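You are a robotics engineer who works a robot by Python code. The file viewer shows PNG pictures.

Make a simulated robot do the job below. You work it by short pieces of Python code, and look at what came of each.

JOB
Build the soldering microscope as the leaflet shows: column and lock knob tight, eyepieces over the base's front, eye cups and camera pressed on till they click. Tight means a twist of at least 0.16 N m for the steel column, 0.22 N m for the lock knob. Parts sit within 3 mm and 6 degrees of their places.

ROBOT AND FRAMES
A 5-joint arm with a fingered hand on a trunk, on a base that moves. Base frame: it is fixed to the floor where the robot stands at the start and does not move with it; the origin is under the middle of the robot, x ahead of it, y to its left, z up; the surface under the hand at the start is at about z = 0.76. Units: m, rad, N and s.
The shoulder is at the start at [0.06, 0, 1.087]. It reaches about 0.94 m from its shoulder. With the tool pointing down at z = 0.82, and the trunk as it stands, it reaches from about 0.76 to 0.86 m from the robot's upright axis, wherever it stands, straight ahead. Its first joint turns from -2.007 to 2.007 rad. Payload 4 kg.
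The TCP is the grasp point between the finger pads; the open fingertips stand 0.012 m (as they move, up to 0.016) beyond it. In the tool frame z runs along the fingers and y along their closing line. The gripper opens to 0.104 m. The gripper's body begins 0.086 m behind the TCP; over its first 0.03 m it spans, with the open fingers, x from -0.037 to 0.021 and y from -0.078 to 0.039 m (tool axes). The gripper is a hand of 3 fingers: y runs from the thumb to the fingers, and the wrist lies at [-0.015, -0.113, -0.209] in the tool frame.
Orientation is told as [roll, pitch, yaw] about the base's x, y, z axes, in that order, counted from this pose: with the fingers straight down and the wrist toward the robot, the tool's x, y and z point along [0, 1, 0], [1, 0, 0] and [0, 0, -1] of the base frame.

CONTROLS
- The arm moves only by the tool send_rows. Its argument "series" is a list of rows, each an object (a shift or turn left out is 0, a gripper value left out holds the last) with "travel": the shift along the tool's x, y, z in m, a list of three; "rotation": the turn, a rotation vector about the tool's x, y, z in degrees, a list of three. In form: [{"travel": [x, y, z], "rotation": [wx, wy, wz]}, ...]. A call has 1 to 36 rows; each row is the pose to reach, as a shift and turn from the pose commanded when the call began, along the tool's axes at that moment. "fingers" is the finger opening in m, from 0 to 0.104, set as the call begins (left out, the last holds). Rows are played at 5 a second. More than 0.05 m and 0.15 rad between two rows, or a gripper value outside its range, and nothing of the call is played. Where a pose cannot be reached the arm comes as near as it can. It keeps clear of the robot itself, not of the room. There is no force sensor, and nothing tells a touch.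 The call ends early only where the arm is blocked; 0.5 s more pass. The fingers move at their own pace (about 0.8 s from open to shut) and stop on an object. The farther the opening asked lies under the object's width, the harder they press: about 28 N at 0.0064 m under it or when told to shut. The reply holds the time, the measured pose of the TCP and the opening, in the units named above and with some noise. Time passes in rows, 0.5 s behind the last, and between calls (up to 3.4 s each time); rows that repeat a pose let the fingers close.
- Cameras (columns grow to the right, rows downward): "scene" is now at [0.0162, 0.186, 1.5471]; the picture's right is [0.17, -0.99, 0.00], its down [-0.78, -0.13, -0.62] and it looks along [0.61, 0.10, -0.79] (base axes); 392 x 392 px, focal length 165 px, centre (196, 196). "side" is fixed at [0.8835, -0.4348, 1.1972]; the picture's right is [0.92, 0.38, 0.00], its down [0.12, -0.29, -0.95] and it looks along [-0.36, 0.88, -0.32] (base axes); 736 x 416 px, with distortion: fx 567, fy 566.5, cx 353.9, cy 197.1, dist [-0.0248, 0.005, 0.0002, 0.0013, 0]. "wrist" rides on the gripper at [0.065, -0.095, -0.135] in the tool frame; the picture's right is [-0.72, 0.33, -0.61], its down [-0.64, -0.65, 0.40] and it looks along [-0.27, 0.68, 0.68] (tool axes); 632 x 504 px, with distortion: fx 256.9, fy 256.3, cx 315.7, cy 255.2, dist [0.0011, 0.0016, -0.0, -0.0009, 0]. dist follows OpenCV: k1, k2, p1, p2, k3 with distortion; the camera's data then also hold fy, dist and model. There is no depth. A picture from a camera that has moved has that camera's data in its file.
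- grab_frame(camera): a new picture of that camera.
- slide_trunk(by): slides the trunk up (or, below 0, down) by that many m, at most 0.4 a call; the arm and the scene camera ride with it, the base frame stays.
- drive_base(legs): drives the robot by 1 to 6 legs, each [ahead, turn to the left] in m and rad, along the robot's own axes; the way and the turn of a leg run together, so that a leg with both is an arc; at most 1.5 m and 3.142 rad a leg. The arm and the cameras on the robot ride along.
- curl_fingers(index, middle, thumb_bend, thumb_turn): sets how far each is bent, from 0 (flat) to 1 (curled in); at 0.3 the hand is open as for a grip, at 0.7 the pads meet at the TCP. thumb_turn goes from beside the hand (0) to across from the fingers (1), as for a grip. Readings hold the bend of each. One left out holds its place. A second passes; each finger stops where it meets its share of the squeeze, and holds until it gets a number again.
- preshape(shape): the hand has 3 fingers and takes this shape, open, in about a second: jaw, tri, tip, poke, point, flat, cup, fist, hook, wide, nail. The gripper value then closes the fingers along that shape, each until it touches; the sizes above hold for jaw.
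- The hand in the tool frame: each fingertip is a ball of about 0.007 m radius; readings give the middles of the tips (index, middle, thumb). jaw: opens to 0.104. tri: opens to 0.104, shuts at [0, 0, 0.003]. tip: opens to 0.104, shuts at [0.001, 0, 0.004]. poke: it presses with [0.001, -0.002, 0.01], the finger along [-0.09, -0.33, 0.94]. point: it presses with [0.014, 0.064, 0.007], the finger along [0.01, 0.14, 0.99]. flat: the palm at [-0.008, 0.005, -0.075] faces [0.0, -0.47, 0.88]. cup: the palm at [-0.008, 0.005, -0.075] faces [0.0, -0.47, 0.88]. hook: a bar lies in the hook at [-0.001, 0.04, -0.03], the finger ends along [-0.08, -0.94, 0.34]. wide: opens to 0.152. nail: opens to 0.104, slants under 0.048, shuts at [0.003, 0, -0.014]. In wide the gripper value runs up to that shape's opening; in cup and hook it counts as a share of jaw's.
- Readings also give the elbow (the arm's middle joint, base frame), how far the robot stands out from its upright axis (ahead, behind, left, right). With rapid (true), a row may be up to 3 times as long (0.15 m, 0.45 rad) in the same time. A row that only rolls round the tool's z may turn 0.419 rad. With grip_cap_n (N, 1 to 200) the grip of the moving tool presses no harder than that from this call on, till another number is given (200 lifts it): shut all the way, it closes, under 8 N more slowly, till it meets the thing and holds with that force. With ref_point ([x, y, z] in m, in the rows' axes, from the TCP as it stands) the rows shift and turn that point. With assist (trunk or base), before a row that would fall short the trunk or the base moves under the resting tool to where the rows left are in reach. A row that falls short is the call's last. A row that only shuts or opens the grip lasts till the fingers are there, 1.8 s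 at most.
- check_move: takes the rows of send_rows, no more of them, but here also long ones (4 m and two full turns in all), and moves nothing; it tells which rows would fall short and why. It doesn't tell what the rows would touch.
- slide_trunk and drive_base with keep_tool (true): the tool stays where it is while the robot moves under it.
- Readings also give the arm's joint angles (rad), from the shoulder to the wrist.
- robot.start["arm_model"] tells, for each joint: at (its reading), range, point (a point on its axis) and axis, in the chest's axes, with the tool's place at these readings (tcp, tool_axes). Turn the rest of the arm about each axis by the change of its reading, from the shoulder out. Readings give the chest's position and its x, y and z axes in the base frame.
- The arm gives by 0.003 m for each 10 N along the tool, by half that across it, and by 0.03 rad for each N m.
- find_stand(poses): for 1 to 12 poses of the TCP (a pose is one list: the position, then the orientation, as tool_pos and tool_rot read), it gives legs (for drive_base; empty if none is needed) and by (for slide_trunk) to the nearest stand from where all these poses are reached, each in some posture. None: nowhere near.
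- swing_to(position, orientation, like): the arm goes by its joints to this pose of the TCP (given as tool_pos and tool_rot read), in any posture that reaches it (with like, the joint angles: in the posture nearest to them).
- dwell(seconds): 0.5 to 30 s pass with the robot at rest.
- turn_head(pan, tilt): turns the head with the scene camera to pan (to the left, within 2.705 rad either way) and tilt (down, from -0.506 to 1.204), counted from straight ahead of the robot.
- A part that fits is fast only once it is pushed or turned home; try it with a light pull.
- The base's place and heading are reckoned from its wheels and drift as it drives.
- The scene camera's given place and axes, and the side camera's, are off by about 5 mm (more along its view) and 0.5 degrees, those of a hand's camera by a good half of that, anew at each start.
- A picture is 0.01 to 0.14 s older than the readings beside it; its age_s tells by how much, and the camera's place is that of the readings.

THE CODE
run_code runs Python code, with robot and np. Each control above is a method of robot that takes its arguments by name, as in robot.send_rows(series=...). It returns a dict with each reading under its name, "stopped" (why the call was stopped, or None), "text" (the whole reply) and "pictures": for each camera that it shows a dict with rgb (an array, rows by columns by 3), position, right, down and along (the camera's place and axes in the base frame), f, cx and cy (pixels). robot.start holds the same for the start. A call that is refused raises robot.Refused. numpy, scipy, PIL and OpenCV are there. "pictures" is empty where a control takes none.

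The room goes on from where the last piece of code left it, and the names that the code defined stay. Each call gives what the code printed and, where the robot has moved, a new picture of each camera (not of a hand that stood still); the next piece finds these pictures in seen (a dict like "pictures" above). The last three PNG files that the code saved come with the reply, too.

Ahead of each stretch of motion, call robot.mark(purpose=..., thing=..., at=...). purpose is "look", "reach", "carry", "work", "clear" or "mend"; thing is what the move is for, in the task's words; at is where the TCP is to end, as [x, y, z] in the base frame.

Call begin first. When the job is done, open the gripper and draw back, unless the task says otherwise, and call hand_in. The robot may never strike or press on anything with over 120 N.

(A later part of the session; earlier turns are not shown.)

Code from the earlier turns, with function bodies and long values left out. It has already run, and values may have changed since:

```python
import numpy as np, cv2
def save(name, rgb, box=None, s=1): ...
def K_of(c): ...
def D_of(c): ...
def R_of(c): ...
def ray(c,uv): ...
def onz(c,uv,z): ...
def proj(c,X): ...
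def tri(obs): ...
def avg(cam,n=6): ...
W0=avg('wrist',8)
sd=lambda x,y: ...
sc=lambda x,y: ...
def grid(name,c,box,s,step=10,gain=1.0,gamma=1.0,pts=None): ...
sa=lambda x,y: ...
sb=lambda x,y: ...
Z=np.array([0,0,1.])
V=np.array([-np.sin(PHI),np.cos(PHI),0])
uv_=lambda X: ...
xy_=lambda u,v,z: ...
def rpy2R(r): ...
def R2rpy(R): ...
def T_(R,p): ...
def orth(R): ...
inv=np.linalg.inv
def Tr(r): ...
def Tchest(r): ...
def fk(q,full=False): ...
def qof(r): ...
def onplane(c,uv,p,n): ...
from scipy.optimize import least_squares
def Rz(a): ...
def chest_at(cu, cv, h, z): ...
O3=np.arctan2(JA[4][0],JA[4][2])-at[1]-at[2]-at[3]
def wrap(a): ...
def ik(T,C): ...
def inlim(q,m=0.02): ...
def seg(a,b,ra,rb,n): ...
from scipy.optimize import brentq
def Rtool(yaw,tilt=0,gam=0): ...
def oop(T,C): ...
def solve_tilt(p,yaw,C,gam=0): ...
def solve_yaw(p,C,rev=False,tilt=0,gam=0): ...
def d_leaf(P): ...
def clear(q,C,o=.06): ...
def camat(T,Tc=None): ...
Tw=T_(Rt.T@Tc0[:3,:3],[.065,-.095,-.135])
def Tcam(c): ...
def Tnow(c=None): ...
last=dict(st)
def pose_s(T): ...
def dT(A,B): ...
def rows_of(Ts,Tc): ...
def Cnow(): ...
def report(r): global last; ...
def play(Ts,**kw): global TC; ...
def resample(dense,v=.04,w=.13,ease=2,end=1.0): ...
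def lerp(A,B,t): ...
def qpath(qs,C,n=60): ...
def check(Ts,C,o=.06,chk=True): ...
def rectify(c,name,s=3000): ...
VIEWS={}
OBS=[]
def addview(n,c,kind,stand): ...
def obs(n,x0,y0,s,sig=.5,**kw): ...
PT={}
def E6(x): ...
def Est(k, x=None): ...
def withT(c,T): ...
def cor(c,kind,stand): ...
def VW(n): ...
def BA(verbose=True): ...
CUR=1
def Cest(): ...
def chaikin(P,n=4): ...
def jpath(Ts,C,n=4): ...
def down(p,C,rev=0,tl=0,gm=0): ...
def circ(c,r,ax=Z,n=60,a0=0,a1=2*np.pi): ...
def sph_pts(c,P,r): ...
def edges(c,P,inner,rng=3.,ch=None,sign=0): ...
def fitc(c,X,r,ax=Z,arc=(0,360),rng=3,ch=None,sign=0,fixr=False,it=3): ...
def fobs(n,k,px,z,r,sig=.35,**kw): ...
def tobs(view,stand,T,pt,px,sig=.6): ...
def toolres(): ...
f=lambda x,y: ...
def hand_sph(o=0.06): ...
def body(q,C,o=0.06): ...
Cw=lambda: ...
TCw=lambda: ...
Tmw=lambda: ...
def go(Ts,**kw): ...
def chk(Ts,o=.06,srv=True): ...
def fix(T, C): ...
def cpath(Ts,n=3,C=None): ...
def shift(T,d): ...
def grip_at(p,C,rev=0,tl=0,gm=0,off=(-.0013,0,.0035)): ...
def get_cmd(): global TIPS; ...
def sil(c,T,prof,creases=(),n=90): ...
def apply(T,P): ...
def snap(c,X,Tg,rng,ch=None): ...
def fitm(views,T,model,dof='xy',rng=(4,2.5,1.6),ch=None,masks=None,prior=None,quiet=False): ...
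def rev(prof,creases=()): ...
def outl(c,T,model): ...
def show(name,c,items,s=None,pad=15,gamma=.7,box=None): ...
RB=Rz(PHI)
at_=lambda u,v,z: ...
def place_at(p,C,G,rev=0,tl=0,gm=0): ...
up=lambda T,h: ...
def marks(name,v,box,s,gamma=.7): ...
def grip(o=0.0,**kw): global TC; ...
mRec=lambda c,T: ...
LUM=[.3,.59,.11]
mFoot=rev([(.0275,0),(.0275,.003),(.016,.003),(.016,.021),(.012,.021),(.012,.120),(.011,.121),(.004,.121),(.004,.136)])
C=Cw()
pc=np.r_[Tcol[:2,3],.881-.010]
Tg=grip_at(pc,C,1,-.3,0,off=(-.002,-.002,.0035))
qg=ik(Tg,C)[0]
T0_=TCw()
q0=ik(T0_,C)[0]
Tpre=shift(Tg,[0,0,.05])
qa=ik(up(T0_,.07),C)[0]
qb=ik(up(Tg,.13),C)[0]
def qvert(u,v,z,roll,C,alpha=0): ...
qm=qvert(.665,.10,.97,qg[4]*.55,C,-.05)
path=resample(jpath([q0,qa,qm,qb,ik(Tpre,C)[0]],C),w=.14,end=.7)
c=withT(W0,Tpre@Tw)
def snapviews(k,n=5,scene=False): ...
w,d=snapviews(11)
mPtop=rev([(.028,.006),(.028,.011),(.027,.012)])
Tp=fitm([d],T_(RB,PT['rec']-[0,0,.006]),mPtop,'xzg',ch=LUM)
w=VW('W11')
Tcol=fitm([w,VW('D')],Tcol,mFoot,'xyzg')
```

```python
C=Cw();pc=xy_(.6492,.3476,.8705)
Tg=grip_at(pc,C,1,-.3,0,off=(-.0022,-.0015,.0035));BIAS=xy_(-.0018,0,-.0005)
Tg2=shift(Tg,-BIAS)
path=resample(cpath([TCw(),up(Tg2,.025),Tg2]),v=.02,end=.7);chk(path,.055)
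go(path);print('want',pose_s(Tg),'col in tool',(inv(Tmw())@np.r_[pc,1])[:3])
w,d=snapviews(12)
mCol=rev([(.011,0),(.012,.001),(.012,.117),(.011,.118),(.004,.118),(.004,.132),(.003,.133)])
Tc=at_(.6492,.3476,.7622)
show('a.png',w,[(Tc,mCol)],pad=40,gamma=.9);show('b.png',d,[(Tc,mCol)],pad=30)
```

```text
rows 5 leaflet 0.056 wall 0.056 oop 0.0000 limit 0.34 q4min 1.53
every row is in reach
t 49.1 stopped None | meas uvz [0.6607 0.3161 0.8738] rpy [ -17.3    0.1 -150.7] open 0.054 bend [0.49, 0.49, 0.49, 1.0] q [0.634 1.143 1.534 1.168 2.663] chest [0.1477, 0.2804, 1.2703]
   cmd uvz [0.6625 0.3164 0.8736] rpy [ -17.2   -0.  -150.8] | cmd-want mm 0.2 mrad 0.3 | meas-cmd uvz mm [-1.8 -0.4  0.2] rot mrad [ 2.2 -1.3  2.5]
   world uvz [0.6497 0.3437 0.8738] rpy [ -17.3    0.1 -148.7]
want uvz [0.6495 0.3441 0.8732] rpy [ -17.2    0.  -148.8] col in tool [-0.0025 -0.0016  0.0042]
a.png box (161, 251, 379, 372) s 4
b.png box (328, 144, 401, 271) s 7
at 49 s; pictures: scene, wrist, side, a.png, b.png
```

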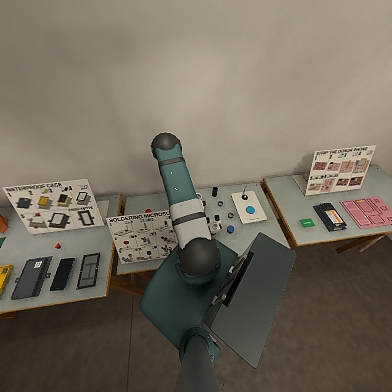

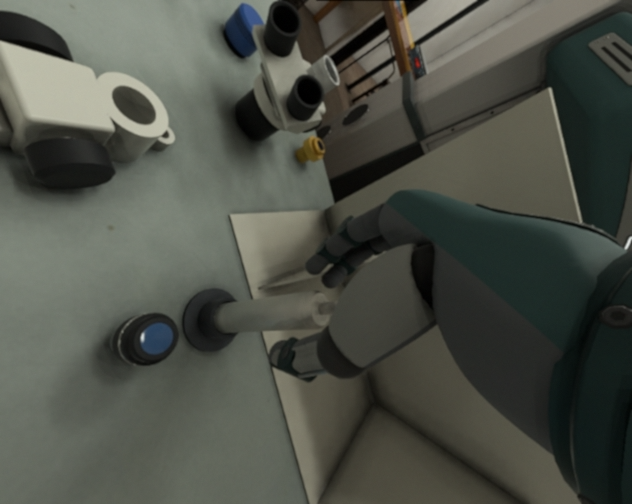

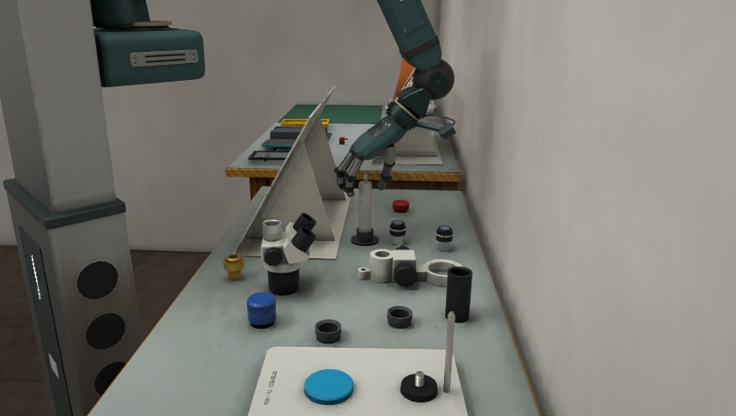

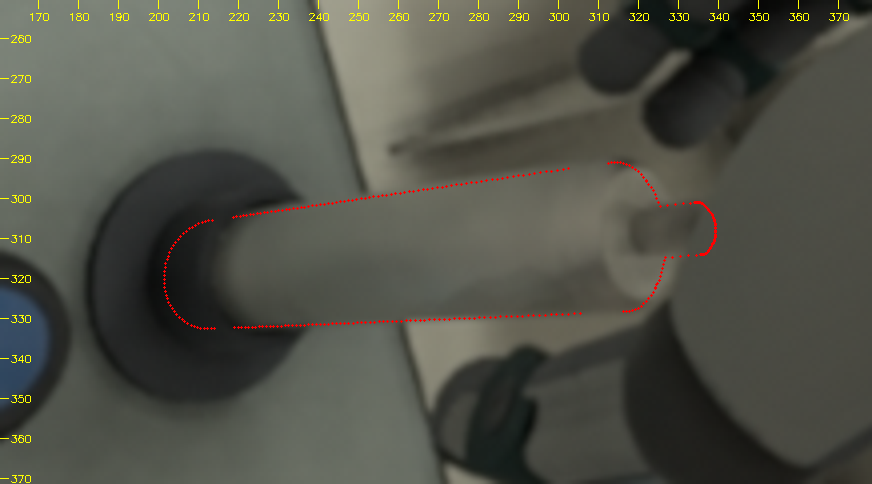

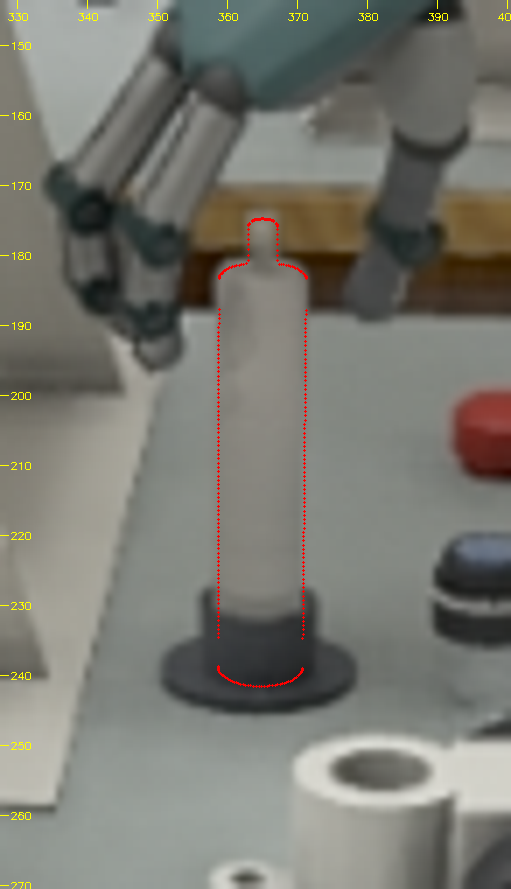

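```python
grip(0.0,grip_cap_n=25)
w,d=snapviews(13,3)
Tc=at_(.6492,.3476,.7635)
mColU=rev([(.012,.025),(.012,.1)])
def mSide(r,z0,z1):
    def m(c,T):
        M=sil(c,T,[(r,z0),(r,z1)]);return M[abs(M[:,5])>.9]
    return m
T13=fitm([w,d],Tc,mSide(.012,.025,.098),'xyabg');print(inv(Tmw())@T13)
show('a.png',w,[(T13,mCol)],pad=40,gamma=.9)
assert .014<last['opening']<.027
robot.mark(purpose='carry',thing='column',at=(PT['studb']+[0,0,.115]).tolist())
T0_=TCw();go([up(T0_,h) for h in (.003,.01,.02,.033,.045,.052)])
w,d=snapviews(14,4)
T14=fitm([w,d],Tmw()@inv(Est(1)@Tnow(VIEWS['W13']['c']))@T13,mCol,'xyzabg');print(inv(Tmw())@T14)
show('b.png',w,[(T14,mCol)],pad=40,gamma=.9);show('c.png',d,[(T14,mCol)],pad=30)
```

```text
t 51.0 stopped None | meas uvz [0.6606 0.316  0.874 ] rpy [ -17.3    0.1 -150.7] open 0.0203 bend [0.65, 0.64, 0.6, 1.0] q [0.634 1.141 1.536 1.166 2.663] chest [0.1478, 0.2803, 1.2703]
   tips [[0.0062, 0.0157, 0.0041], [-0.0111, 0.0141, 0.0035], [0.0001, -0.0212, 0.0025]]
fit xyabg moved [-0.3 -0.  -3.2  6.4] bias [0.71 0.33] med res 0.09 n [86, 94] -> uvz [0.6489 0.3476 0.7635] axis [0.006 0.003 1.   ]
[[ 0.4987 -0.8146 -0.296   0.0292]
 [-0.8543 -0.5196 -0.0093 -0.0012]
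 [-0.1462  0.2576 -0.9551  0.1067]
 [ 0.      0.      0.      1.    ]]
a.png box (162, 251, 380, 372) s 4
t 52.6 stopped None | meas uvz [0.6619 0.3159 0.9272] rpy [ -17.2    0.1 -150.8] open 0.014 bend [0.66, 0.65, 0.62, 1.0] q [0.635 1.007 1.613 1.223 2.663] chest [0.148, 0.2805, 1.2703]
   cmd uvz [0.6625 0.3166 0.9258] rpy [ -17.2   -0.  -150.8] | cmd-want mm 0.2 mrad 0.1 | meas-cmd uvz mm [-0.6 -0.6  1.4] rot mrad [ 1.9 -2.  -0.1]
   world uvz [0.6509 0.3436 0.9272] rpy [ -17.2    0.1 -148.8]
fit xyzabg moved [ -0.9   1.3  -0.1   1.3 -14.1] bias [0.71 0.42] med res 0.28 n [208, 307] -> uvz [0.6494 0.3488 0.8166] axis [-0.008  0.002  1.   ]
[[ 0.4945 -0.815  -0.3019  0.0278]
 [-0.8544 -0.5197  0.0034 -0.0011]
 [-0.1597  0.2562 -0.9533  0.1072]
 [ 0.      0.      0.      1.    ]]
b.png box (163, 252, 382, 373) s 4
c.png box (328, 117, 401, 245) s 7
at 53 s; pictures: scene, wrist, side, a.png, b.png, c.png
```

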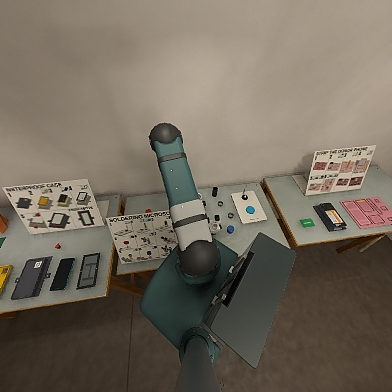

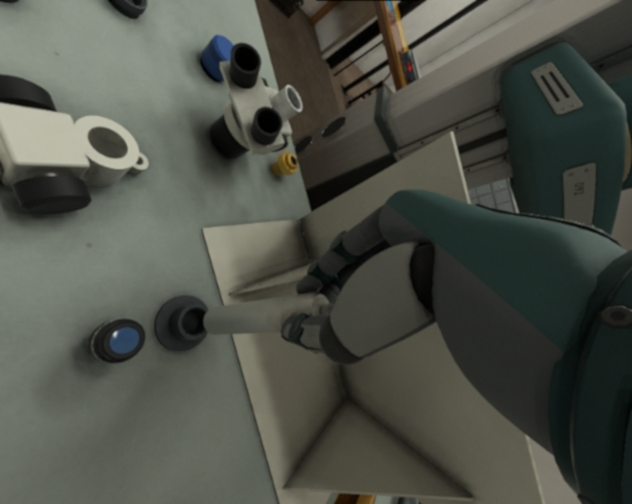

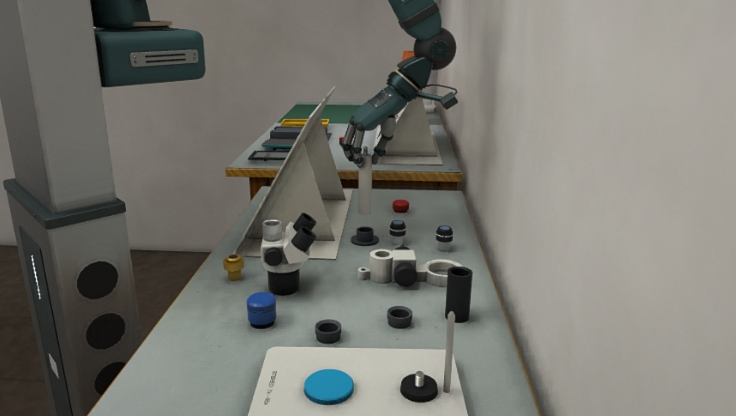

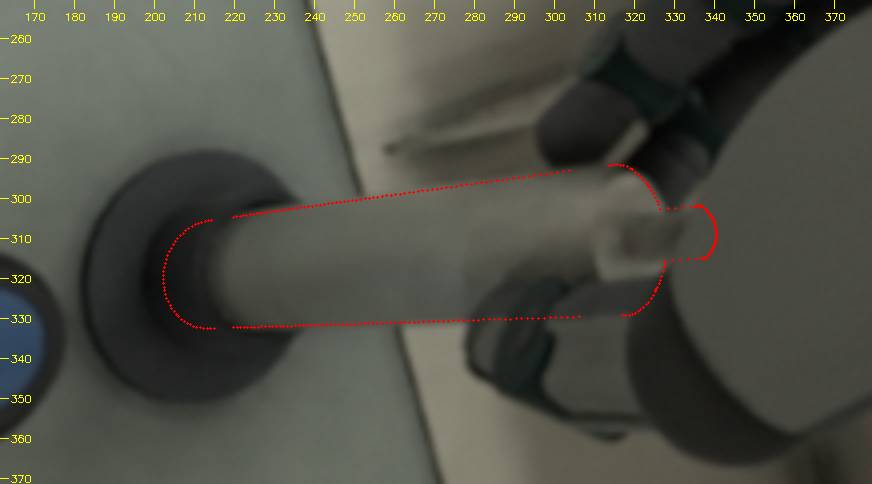

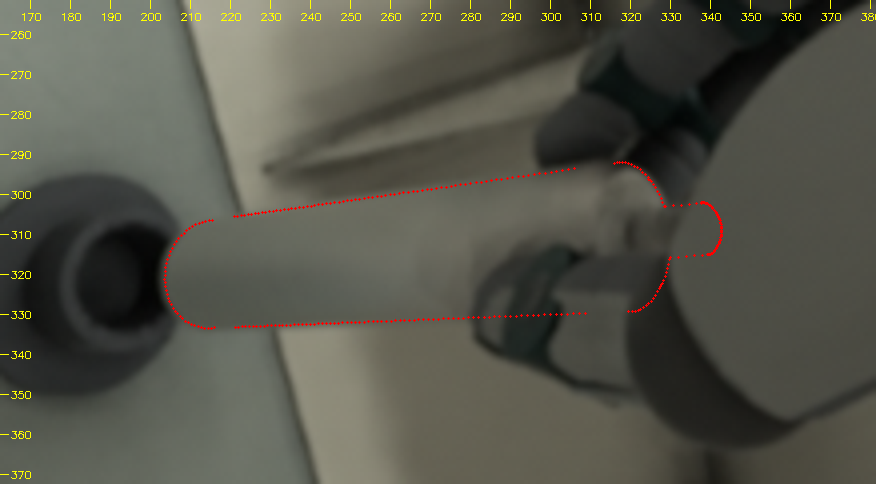

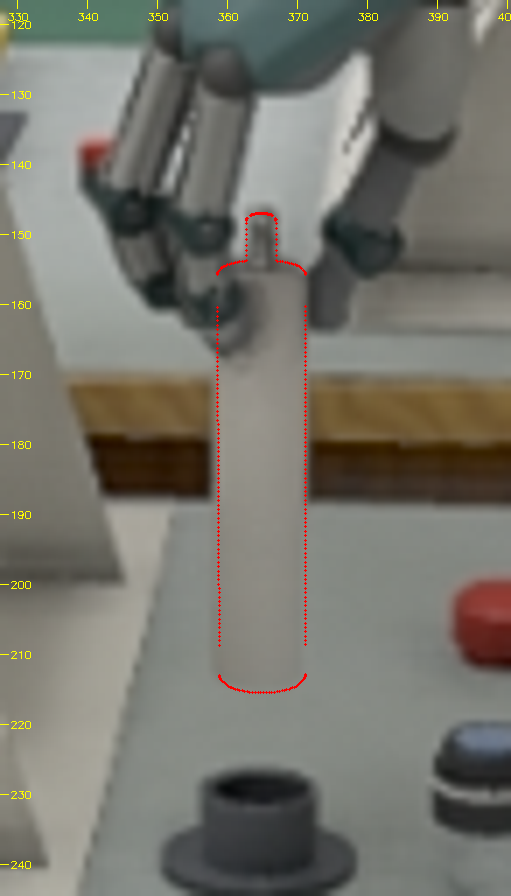

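```python
HELD=None
_body=body
def body(q,C,o=.06):
    P,r=_body(q,C,o)
    if HELD is not None: P=np.vstack([P,apply(C@fk(q),HELD[0])]);r=np.r_[r,HELD[1]]
    return P,r
def axis_T(p,ax=Z):
    ax=np.array(ax)/np.linalg.norm(ax);e1=np.cross(V,ax);e1/=np.linalg.norm(e1);return T_(np.stack([e1,np.cross(ax,e1),ax],1),p)
def sols(To,G,C):
    """tool poses that put the held round part at To (any turn about its axis)"""
    F=lambda a:To@T_(Rz(a),[0,0,0])@inv(G);A=np.linspace(-np.pi,np.pi,145);v=[oop(F(a),C) for a in A];out=[]
    for i in range(144):
        if v[i]*v[i+1]<0:
            T=F(brentq(lambda a:oop(F(a),C),A[i],A[i+1]));q,e=ik(T,C)
            if q is not None: out.append((T,q))
    return sorted(out,key=lambda s:abs(s[1][4]))
def near(To,G,C,Tref): return min(sols(To,G,C),key=lambda s:dT(s[0],Tref)[1])[0]
G=inv(Tmw())@T14;HELD=(apply(G,[[0,0,z] for z in np.linspace(.01,.1,5)]),np.full(5,.016))
C=Cw();STUD=PT['studb'].copy()
Ta,qa=sols(axis_T(STUD+[0,0,.0146+.012]),G,C)[0];print(pose_s(Ta),qa)
T0_=TCw();q0=ik(T0_,C)[0]
qm=qvert(.70,.16,1.03,(q0[4]+qa[4])*.55,C,-.05)
path=resample(jpath([q0,up(T0_,.085),qm,up(Ta,.10),shift(Ta,-BIAS)],C),w=.12,end=.5);chk(path,.02)
print(np.round([np.r_[uv_(T[:3,3]),uv_((T@G)[:3,3])] for T in path],3))
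```

```text
uvz [ 0.7402 -0.1335  0.9223] rpy [-17.6  -0.2 -18.6] [ 1.506   0.999   1.6593 -0.2252 -0.4825]
rows 29 leaflet 0.052 wall 0.038 oop 0.0001 limit 0.34 q4min 1.62
every row is in reach
[[ 0.653  0.344  0.939  0.651  0.349  0.828]
 [ 0.653  0.345  0.965  0.652  0.35   0.855]
 [ 0.66   0.335  0.993  0.662  0.348  0.883]
 [ 0.668  0.322  1.001  0.675  0.344  0.893]
 [ 0.676  0.307  1.006  0.687  0.339  0.9  ]
 [ 0.684  0.292  1.009  0.698  0.331  0.906]
 [ 0.69   0.275  1.012  0.707  0.321  0.913]
 [ 0.695  0.256  1.014  0.715  0.309  0.919]
 [ 0.7    0.238  1.016  0.722  0.296  0.924]
 [ 0.705  0.219  1.018  0.727  0.281  0.929]
 [ 0.709  0.2    1.019  0.731  0.265  0.932]
 [ 0.714  0.18   1.019  0.735  0.247  0.934]
 [ 0.718  0.16   1.02   0.737  0.228  0.935]
 [ 0.721  0.139  1.019  0.739  0.208  0.934]
 [ 0.725  0.118  1.019  0.74   0.185  0.932]
 [ 0.729  0.096  1.018  0.741  0.162  0.929]
 [ 0.732  0.074  1.017  0.742  0.136  0.926]
 [ 0.735  0.052  1.016  0.743  0.11   0.922]
 [ 0.739  0.029  1.015  0.744  0.081  0.917]
 [ 0.741  0.005  1.013  0.745  0.051  0.913]
 [ 0.743 -0.019  1.012  0.746  0.019  0.908]
 [ 0.745 -0.044  1.01   0.745 -0.014  0.904]
 [ 0.745 -0.069  1.008  0.745 -0.049  0.899]
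 [ 0.745 -0.095  1.004  0.743 -0.085  0.894]
 [ 0.744 -0.121  0.995  0.742 -0.121  0.884]
 [ 0.743 -0.135  0.97   0.741 -0.14   0.86 ]
 [ 0.743 -0.135  0.947  0.741 -0.14   0.836]
 [ 0.743 -0.134  0.931  0.74  -0.139  0.82 ]
 [ 0.742 -0.133  0.923  0.74  -0.139  0.812]]
at 53 s; pictures: scene, wrist, side
```

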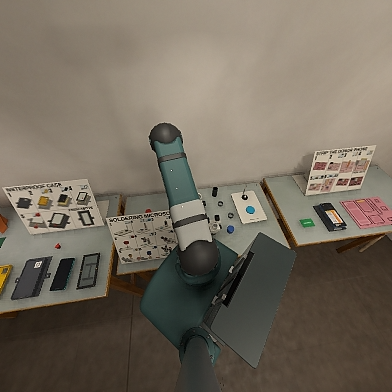

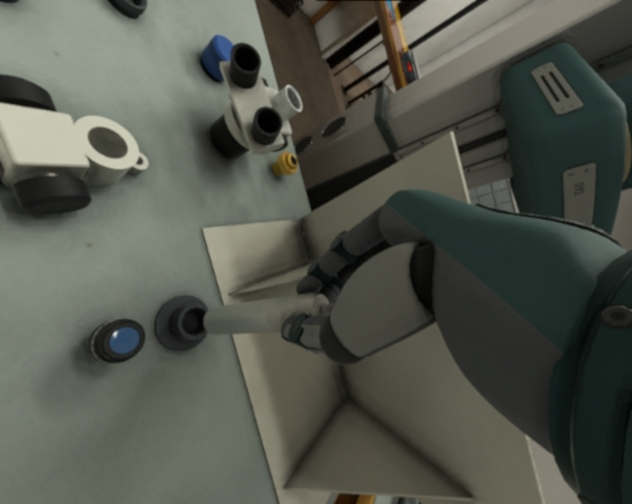

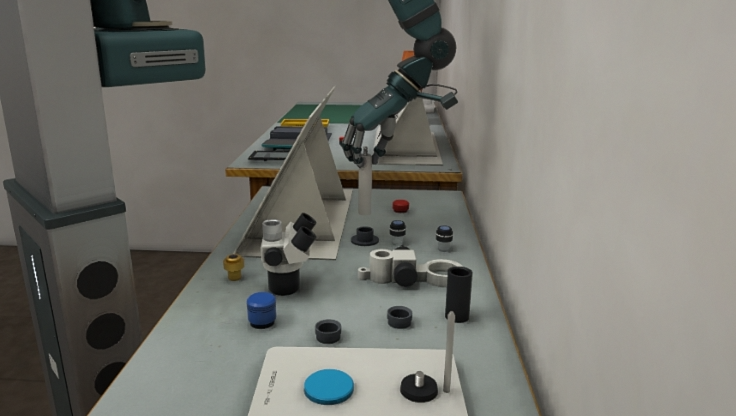

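```python
path=resample(jpath([q0,up(T0_,.085),qm,up(Ta,.105),up(shift(Ta,-BIAS),.075)],C),w=.12,end=.7);chk(path,.02,False)
go(path);print(last['fingertips'])
w,d=snapviews(15,4)
mCol=rev([(.0114,0),(.0124,.001),(.0124,.117),(.0114,.118),(.004,.118),(.004,.132),(.003,.133)])
T15=fitm([w,d],Tmw()@G,mCol,'xyzabg',rng=(7,4,2.5,1.6));print(inv(Tmw())@T15)
show('b.png',w,[(T15,mCol),(Tmw()@G,mCol)],pad=40,gamma=.9);show('c.png',d,[(T15,mCol),(Tmw()@G,mCol)],pad=30)
```

```text
rows 28 leaflet 0.053 wall 0.038 oop 0.0001 limit 0.34 q4min 1.61
t 58.7 stopped None | meas uvz [ 0.7358 -0.1652  0.9976] rpy [-17.6  -0.  -20.4] open 0.0135 bend [0.67, 0.65, 0.62, 1.0] q [ 1.504  0.826  1.717 -0.108 -0.485] chest [0.1479, 0.28, 1.2698]
   cmd uvz [ 0.7365 -0.1639  0.9981] rpy [-17.5  -0.2 -20.5] | cmd-want mm 0.2 mrad 0.3 | meas-cmd uvz mm [-0.7 -1.3 -0.5] rot mrad [0.4 3.6 1.8]
   world uvz [ 0.7416 -0.1346  0.9976] rpy [-17.6  -0.  -18.4]
[[0.0031, 0.012, 0.0037], [-0.0111, 0.0141, 0.0035], [-0.0011, -0.0181, 0.0028]]
fit xyzabg moved [  0.1  -6.    0.5 -38.4  10.8] bias [-0.64 -0.  ] med res 0.19 n [143, 283] -> uvz [ 0.7389 -0.1458  0.8875] axis [0.014 0.037 0.999]
[[ 0.5009 -0.8243 -0.2637  0.0222]
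 [-0.8543 -0.5197  0.0016  0.0009]
 [-0.1384  0.2245 -0.9646  0.1084]
 [ 0.      0.      0.      1.    ]]
b.png box (163, 250, 384, 375) s 4
c.png box (381, 160, 471, 343) s 4
at 59 s; pictures: scene, wrist, side, b.png, c.png
```

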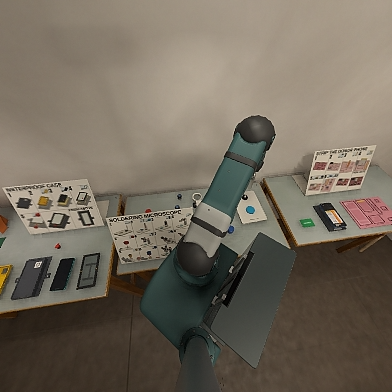

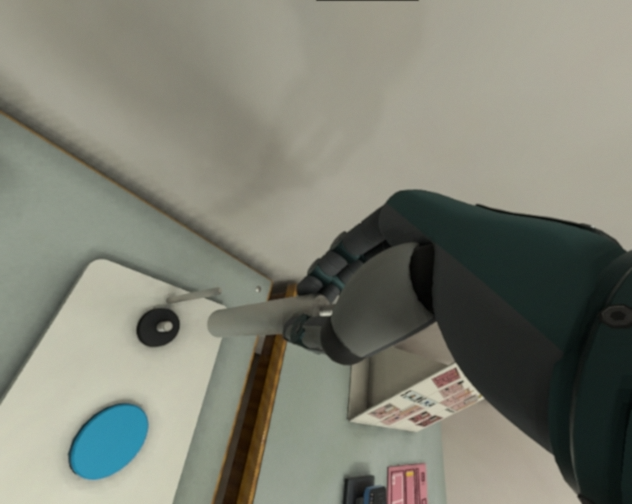

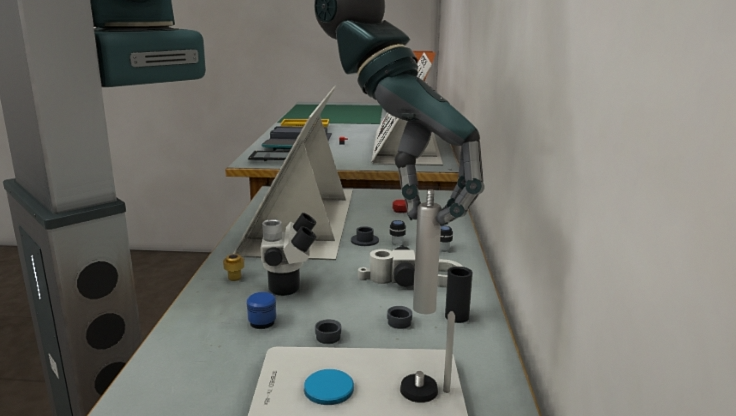

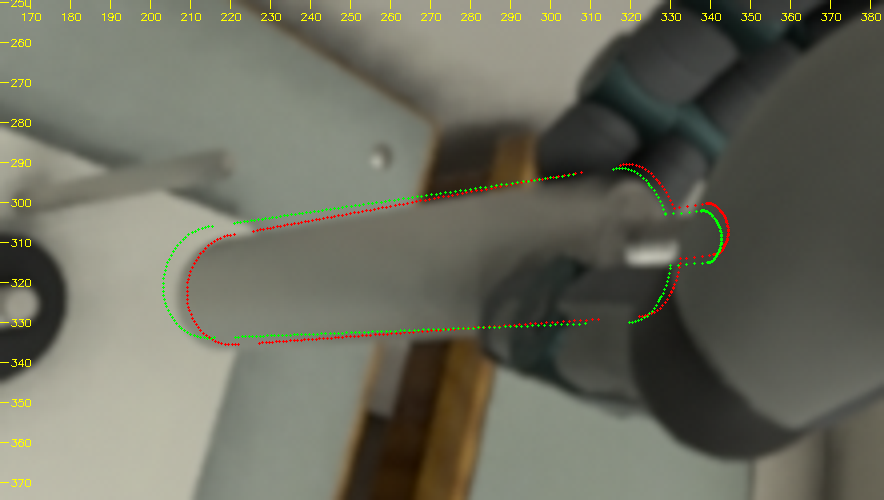

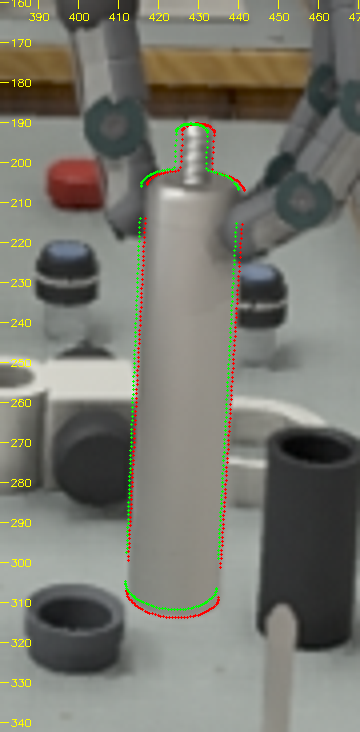

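```python
def mkcol(r,L): return rev([(r-.001,0),(r,.001),(r,L-.001),(r-.001,L),(.004,L),(.004,L+.013),(.003,L+.014)])
for r,L in ((.012,.118),(.012,.120),(.0124,.120),(.0122,.122)):
    print(r,L);T=fitm([w,d],T15,mkcol(r,L),'xyzab',rng=(3,2,1.5))
mCol=mkcol(.0122,.120);T15=fitm([w,d],T15,mCol,'xyzabg',rng=(3,2,1.5));G=inv(Tmw())@T15
C=Cw();Ta=near(axis_T(STUD+[0,0,.0146+.007]),G,C,TCw());B=xy_(-.001,-.0005,0)
path=resample(cpath([TCw(),up(shift(Ta,-B),.045),shift(Ta,-B)]),v=.022,end=.5);chk(path,.02,False)
go(path)
w,d=snapviews(16,6)
T16=fitm([w,d],Tmw()@G,mCol,'xyzabg');print(inv(Tmw())@T16)
mB=rev([(.021,0),(.021,.008)])
Tb=fitm([w,d],T_(RB,STUD-[0,0,.008]),mB,'xyzg');print('offset',uv_(T16[:3,3]-Tb[:3,3]))
mStud=rev([(.005,.008),(.005,.0215),(.004,.0226)])
show('b.png',w,[(T16,mCol),(Tb,mB),(Tb,mStud)],pad=20,gamma=.9);show('c.png',d,[(T16,mCol),(Tb,mB),(Tb,mStud)],box=(385,335,465,416))
```

```text
0.012 0.118
fit xyzab moved [ -0.1  -0.6   0.  -10.9  -1.6] bias [-0.  0.] med res 0.28 n [146, 275] -> uvz [ 0.7388 -0.1464  0.8876] axis [0.012 0.048 0.999]
0.012 0.12
fit xyzab moved [-1.   1.7 -1.4 22.9  8.5] bias [ 0. -0.] med res 0.34 n [170, 271] -> uvz [ 0.7379 -0.1441  0.8861] axis [0.022 0.014 1.   ]
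0.0124 0.12
fit xyzab moved [-0.2 -0.4  0.2 17.6  3.7] bias [ 0. -0.] med res 0.24 n [154, 271] -> uvz [ 0.7386 -0.1462  0.8878] axis [0.018 0.019 1.   ]
0.0122 0.122
fit xyzab moved [-1.6  2.1 -0.5 42.6 21.9] bias [0. 0.] med res 0.25 n [193, 230] -> uvz [ 0.7373 -0.1437  0.887 ] axis [ 0.036 -0.006  0.999]
fit xyzabg moved [-0.2 -0.9  0.3 16.   2.4] bias [0.66 0.03] med res 0.26 n [152, 271] -> uvz [ 0.7386 -0.1468  0.8878] axis [0.016 0.021 1.   ]
rows 7 leaflet 0.249 wall 0.079 oop 0.0000 limit 0.45 q4min 1.66
t 60.6 stopped None | meas uvz [ 0.7342 -0.1617  0.9157] rpy [-16.   -0.4 -22. ] open 0.0135 bend [0.67, 0.65, 0.62, 1.0] q [ 1.503  1.011  1.658 -0.23  -0.447] chest [0.1478, 0.28, 1.2698]
   cmd uvz [ 0.7344 -0.1591  0.9168] rpy [-16.1  -0.5 -22.1] | cmd-want mm 0.2 mrad 0.4 | meas-cmd uvz mm [-0.2 -2.5 -1.1] rot mrad [2.8 2.2 2. ]
   world uvz [ 0.7399 -0.1312  0.9157] rpy [-16.   -0.4 -20. ]
fit xyzabg moved [-1.   2.2 -0.1 13.8  4.8] bias [0.53 0.18] med res 0.27 n [200, 298] -> uvz [ 0.7372 -0.1385  0.8055] axis [ 0.007 -0.016  1.   ]
[[ 0.4931 -0.8208 -0.2884  0.0229]
 [-0.8543 -0.5195  0.0181 -0.0007]
 [-0.1647  0.2375 -0.9573  0.1081]
 [ 0.      0.      0.      1.    ]]
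fit xyzg moved [-0.7 -0.  -0.6] bias [0.14 0.08] med res 0.28 n [88, 104] -> uvz [ 0.7369 -0.1388  0.7765] axis [0. 0. 1.]
offset [0.0003 0.0003 0.029 ]
b.png box (161, 272, 368, 367) s 4
c.png box (385, 335, 465, 416) s 11
at 61 s; pictures: scene, wrist, side, b.png, c.png
```

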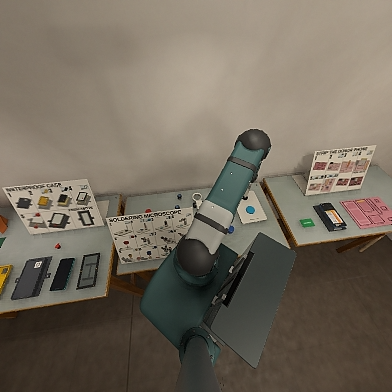

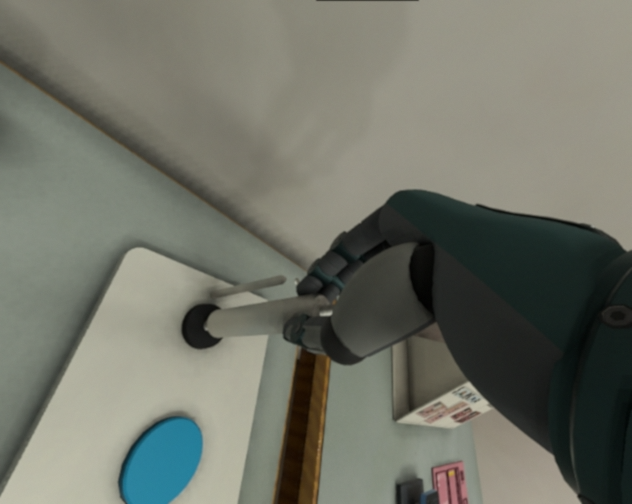

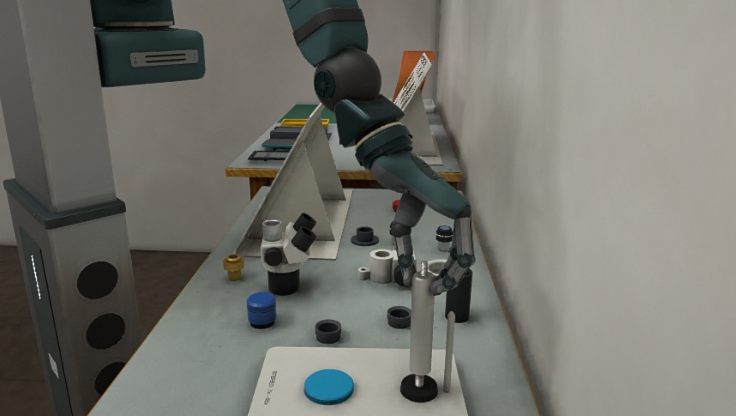

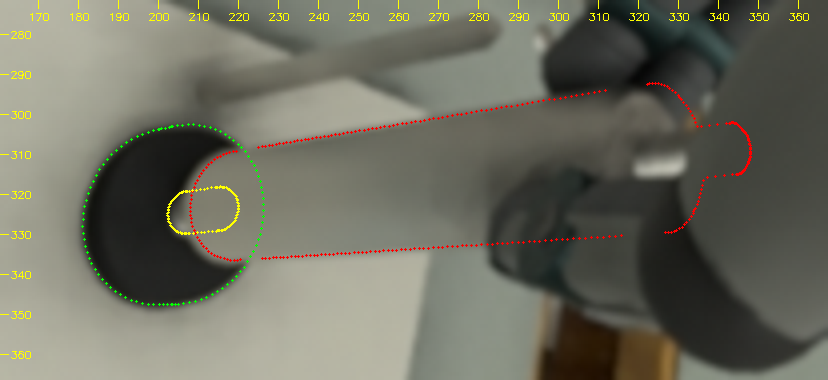

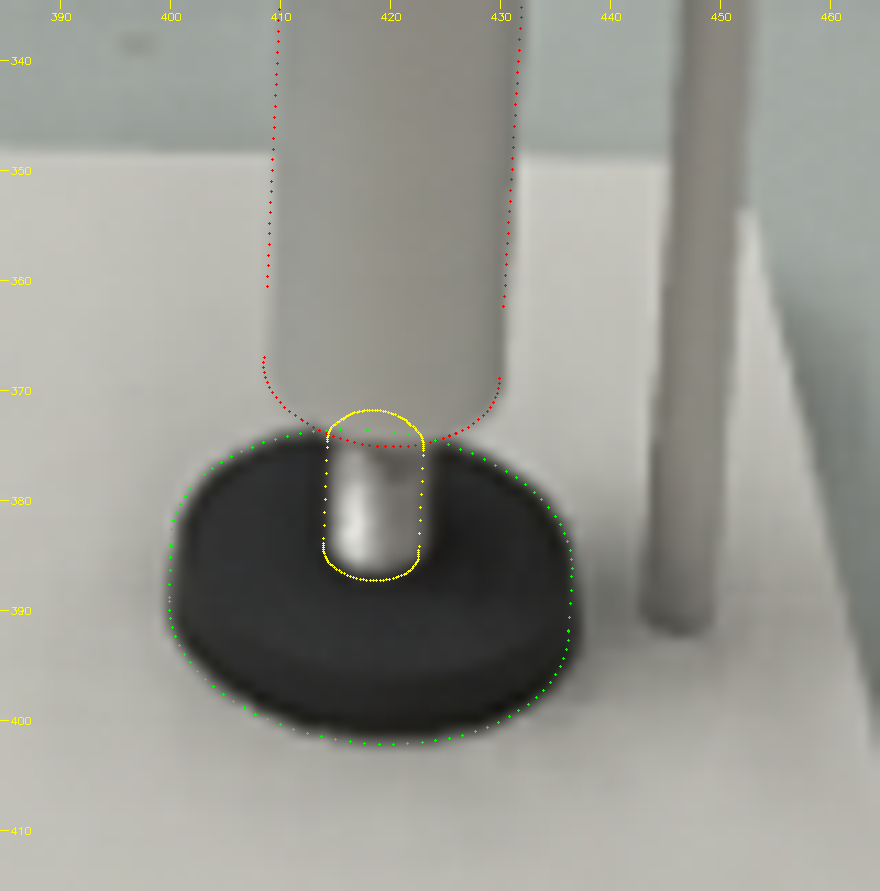

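```python
G=inv(Tmw())@T16;C=Cw();T0_=TCw();T1=shift(T0_,xy_(-.0003,-.0003,-.011))
go([fix(lerp(T0_,T1,t),C) for t in (.25,.5,.7,.87,1)])
def colfit(k,G):
    w,d=snapviews(k,4);T=fitm([w,d],Tmw()@G,mCol,'xyzabg');print('foot above boss',np.round(1000*uv_(T[:3,3]-Tb[:3,3]-[0,0,.008]),1),'in tool',(inv(Tmw())@T)[:3,3]);return T,w,d
T17,w,d=colfit(17,G)
show('b.png',w,[(T17,mCol),(Tb,mB)],pad=20,gamma=.9);show('c.png',d,[(T17,mCol),(Tb,mB)],box=(385,335,465,416))
```

```text
t 61.7 stopped None | meas uvz [ 0.7341 -0.1592  0.9053] rpy [-16.   -0.3 -21.9] open 0.0135 bend [0.67, 0.65, 0.62, 1.0] q [ 1.503  1.035  1.648 -0.244 -0.445] chest [0.1478, 0.28, 1.2698]
   cmd uvz [ 0.7342 -0.1593  0.9057] rpy [-16.1  -0.5 -22.1] | cmd-want mm 0.2 mrad 0.1 | meas-cmd uvz mm [-0.   0.1 -0.4] rot mrad [3.  3.2 4.2]
   world uvz [ 0.7398 -0.1287  0.9053] rpy [-16.   -0.3 -19.9]
fit xyzabg moved [ -0.1  -1.3  -0.5 -10.4  -0.2] bias [0.56 0.26] med res 0.25 n [207, 296] -> uvz [ 0.7368 -0.1373  0.7945] axis [ 0.008 -0.006  1.   ]
foot above boss [-0.1  1.5 10. ] in tool [ 0.0219 -0.0004  0.109 ]
b.png box (169, 272, 367, 367) s 4
c.png box (385, 335, 465, 416) s 11
at 62 s; pictures: scene, wrist, side, b.png, c.png
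```

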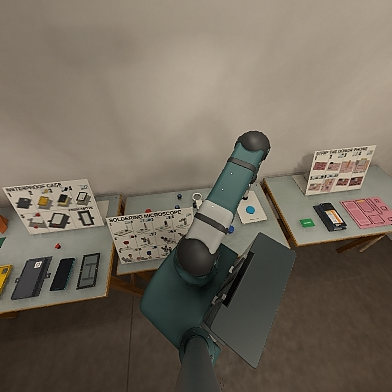

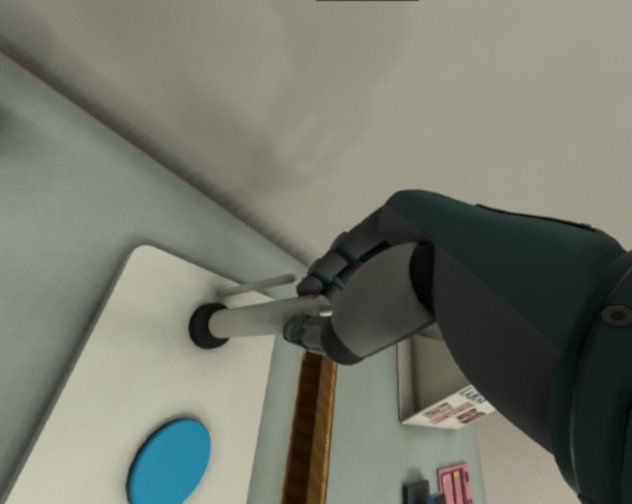

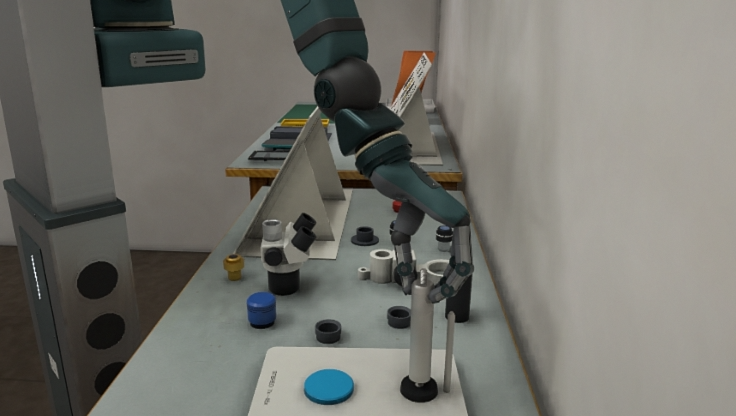

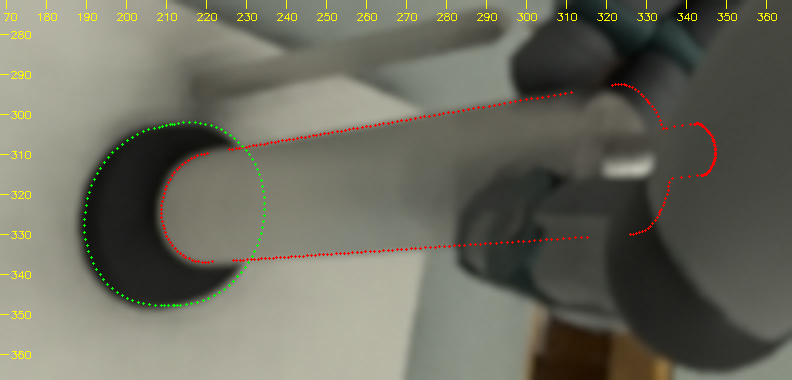

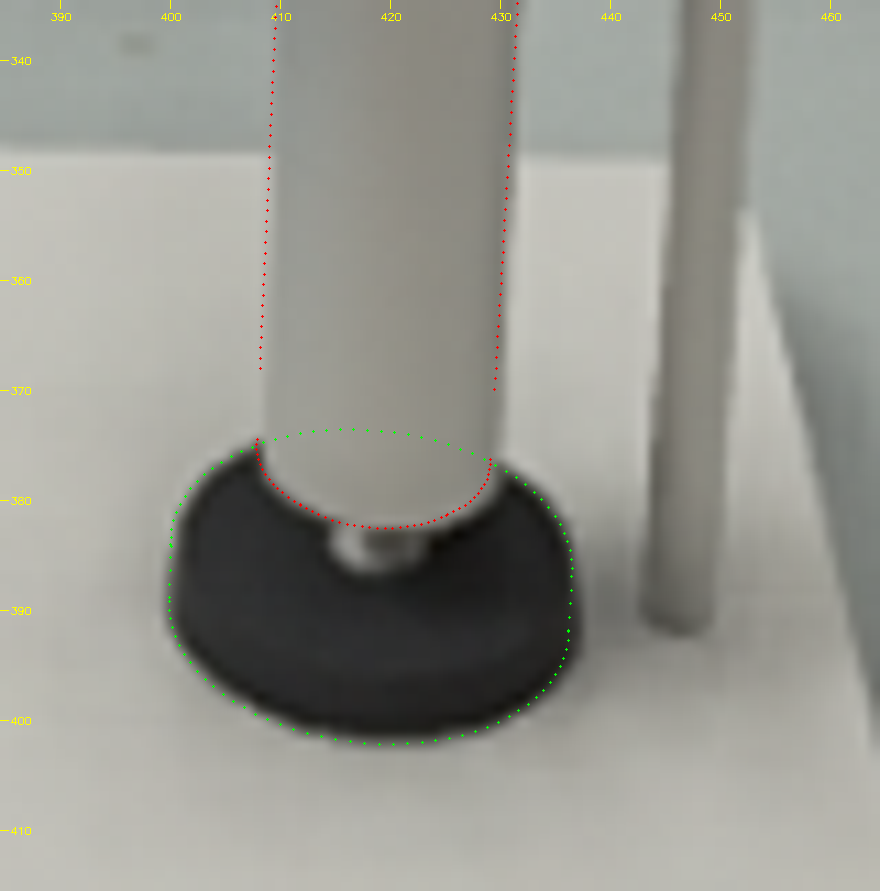

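```python
G=inv(Tmw())@T17;T0_=TCw();T1=shift(T0_,xy_(0,-.0005,-.008))
go([fix(lerp(T0_,T1,t),C) for t in (.25,.5,.75,1)]);print(last['fingertips'])
T18,w,d=colfit(18,G)
show('b.png',w,[(T18,mCol),(Tb,mB)],pad=20,gamma=.9);show('c.png',d,[(T18,mCol),(Tb,mB)],box=(385,335,465,416))
```

```text
t 62.7 stopped None | meas uvz [ 0.7337 -0.1609  0.9016] rpy [-16.1  -0.6 -22. ] open 0.0134 bend [0.7, 0.64, 0.62, 1.0] q [ 1.503  1.051  1.637 -0.253 -0.445] chest [0.1475, 0.2811, 1.2703]
   cmd uvz [ 0.7341 -0.1598  0.8976] rpy [-16.1  -0.5 -22.1] | cmd-want mm 0.1 mrad 0.2 | meas-cmd uvz mm [-0.4 -1.1  3.9] rot mrad [-0.3 -0.8  2.4]
   world uvz [ 0.7394 -0.1304  0.9016] rpy [-16.1  -0.6 -20. ]
[[0.0038, 0.0089, 0.0028], [-0.013, 0.015, 0.0037], [-0.0022, -0.0168, 0.0029]]
fit xyzabg moved [ 0.3 -2.6  1.8 28.6  0.9] bias [0.87 0.03] med res 0.17 n [157, 293] -> uvz [ 0.7372 -0.142   0.7926] axis [ 0.005 -0.031  0.999]
foot above boss [ 0.3 -3.2  8.1] in tool [0.0191 0.0008 0.1079]
b.png box (169, 274, 374, 367) s 4
c.png box (385, 335, 465, 416) s 11
at 63 s; pictures: scene, wrist, side, b.png, c.png
```

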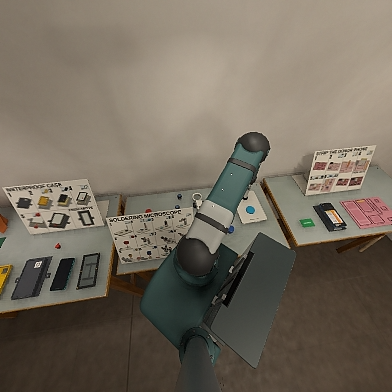

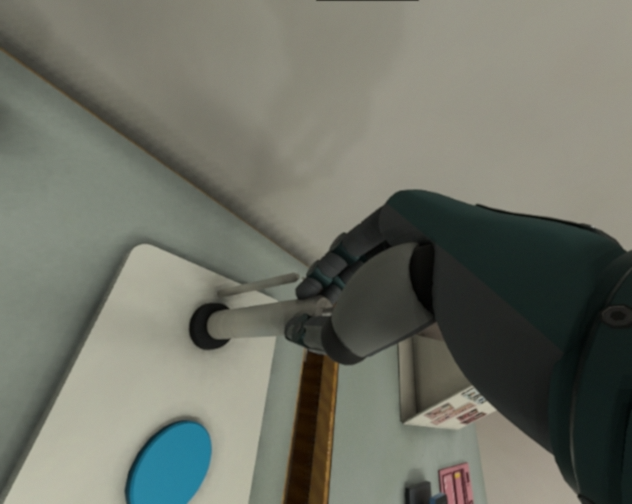

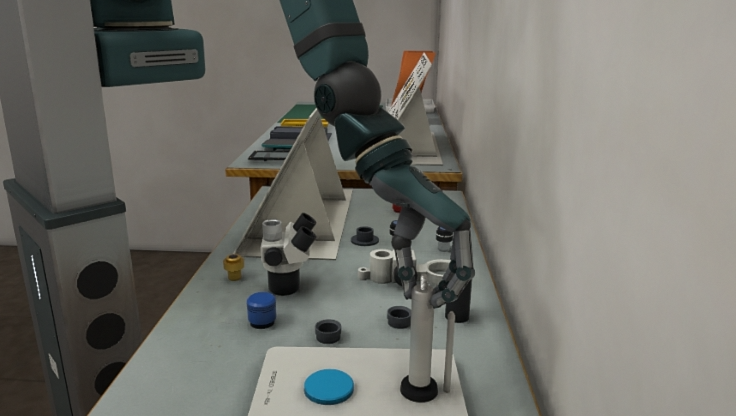

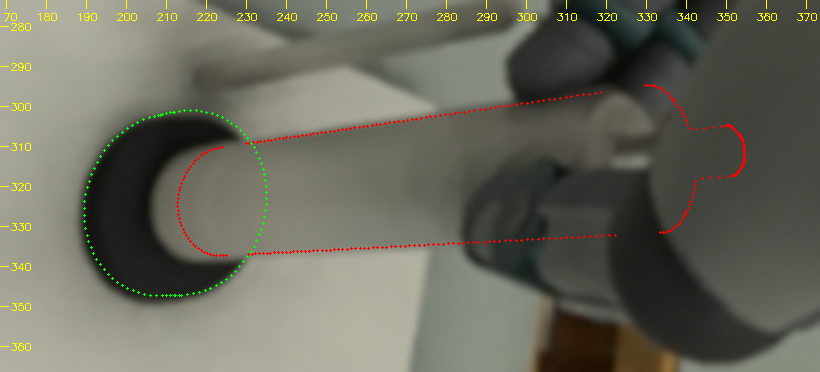

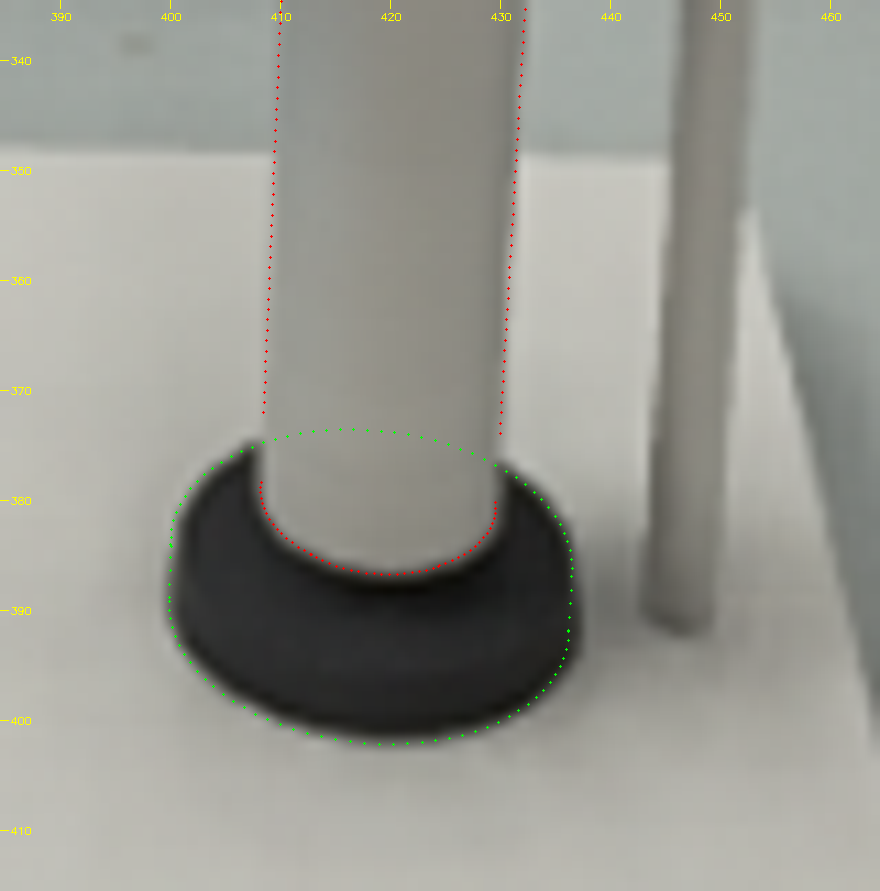

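```python
AX=Tb[:3,3]+xy_(.0003,0,0);ZB=Tb[2,3]+.008
def colz(k,z0,n=4):
    w,d=snapviews(k,n);T=fitm([w,d],T_(RB,np.r_[AX[:2],ZB+z0]),rev([(.0112,0),(.0122,.001),(.0122,.06)]),'zabg',rng=(3,2,1.5),masks=[lambda E:E[:,0]<1e9,lambda E:E[:,1]>345],prior=[.01,.03,.03]);print('foot above boss %.1f mm'%(1000*(T[2,3]-ZB)));return T,w,d
T18,w,d=colz(18,.005)
Ttop=fitm([d],shift(T18,[0,0,.12]),rev([(.0122,-.02),(.0122,-.001),(.0112,0),(.004,0),(.004,.013),(.003,.014)]),'xzg')
show('c.png',d,[(T18,mCol)],box=(385,250,475,416))
PTL=np.array([-.002,-.006,.0033])
def vq(p,roll,C,pt=PTL):
    """joint angles with the roll axis upright and tool point pt at p"""
    def f(x): return (C@fk(np.r_[x,np.pi-O3-x[1]-x[2],roll])@np.r_[pt,1])[:3]-p
    x=least_squares(f,[1.5,1.2,.9]).x;return np.r_[x,np.pi-O3-x[1]-x[2],roll]
HELD=None;C=Cw();ztop=T18[2,3]+.1195
for ro in (-170,-90,-43,10,90,170):
    q=vq(np.r_[AX[:2],ztop+.001],np.radians(ro),C);print(ro,q,pose_s(C@fk(q)),np.round(clear(q,C,.03),3))
```

```text
fit zabg moved [  1.7 105.4   2.8] bias [0.55 0.11] med res 0.20 n [89, 126] -> uvz [ 0.7372 -0.1388  0.7912] axis [ 0.003 -0.105  0.994]
foot above boss 6.7 mm
fit xzg moved [2.3 0.7] bias [0.76] med res 0.48 n [94] -> uvz [ 0.7396 -0.1388  0.912 ] axis [ 0.003 -0.105  0.994]
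c.png box (385, 250, 475, 416) s 5
-170 [ 1.4881  1.1258  1.2749  0.7408 -2.9671] uvz [ 0.7313 -0.135   0.9107] rpy [  0.   37.  130.7] [0.287 0.113]
-90 [ 1.4533  1.2806  0.9419  0.919  -1.5708] uvz [ 0.7398 -0.1322  0.9107] rpy [ 0.  37.  52.7] [0.261 0.06 ]
-43 [ 1.4898  1.4095  0.675   1.057  -0.7505] uvz [ 0.7439 -0.1364  0.9107] rpy [ 0.  37.   3.6] [0.24  0.037]
10 [1.5523 1.406  0.6821 1.0534 0.1745] uvz [ 0.7429 -0.143   0.9107] rpy [ -0.  37. -53.] [0.249 0.051]
90 [1.5871 1.1937 1.1268 0.821  1.5708] uvz [ 0.7339 -0.145   0.9107] rpy [  -0.   37. -135.] [0.286 0.071]
170 [1.5113 1.1153 1.2982 0.7281 2.9671] uvz [ 0.7304 -0.1371  0.9107] rpy [  0.   37.  149.4] [0.291 0.12 ]
at 63 s; pictures: c.png
```

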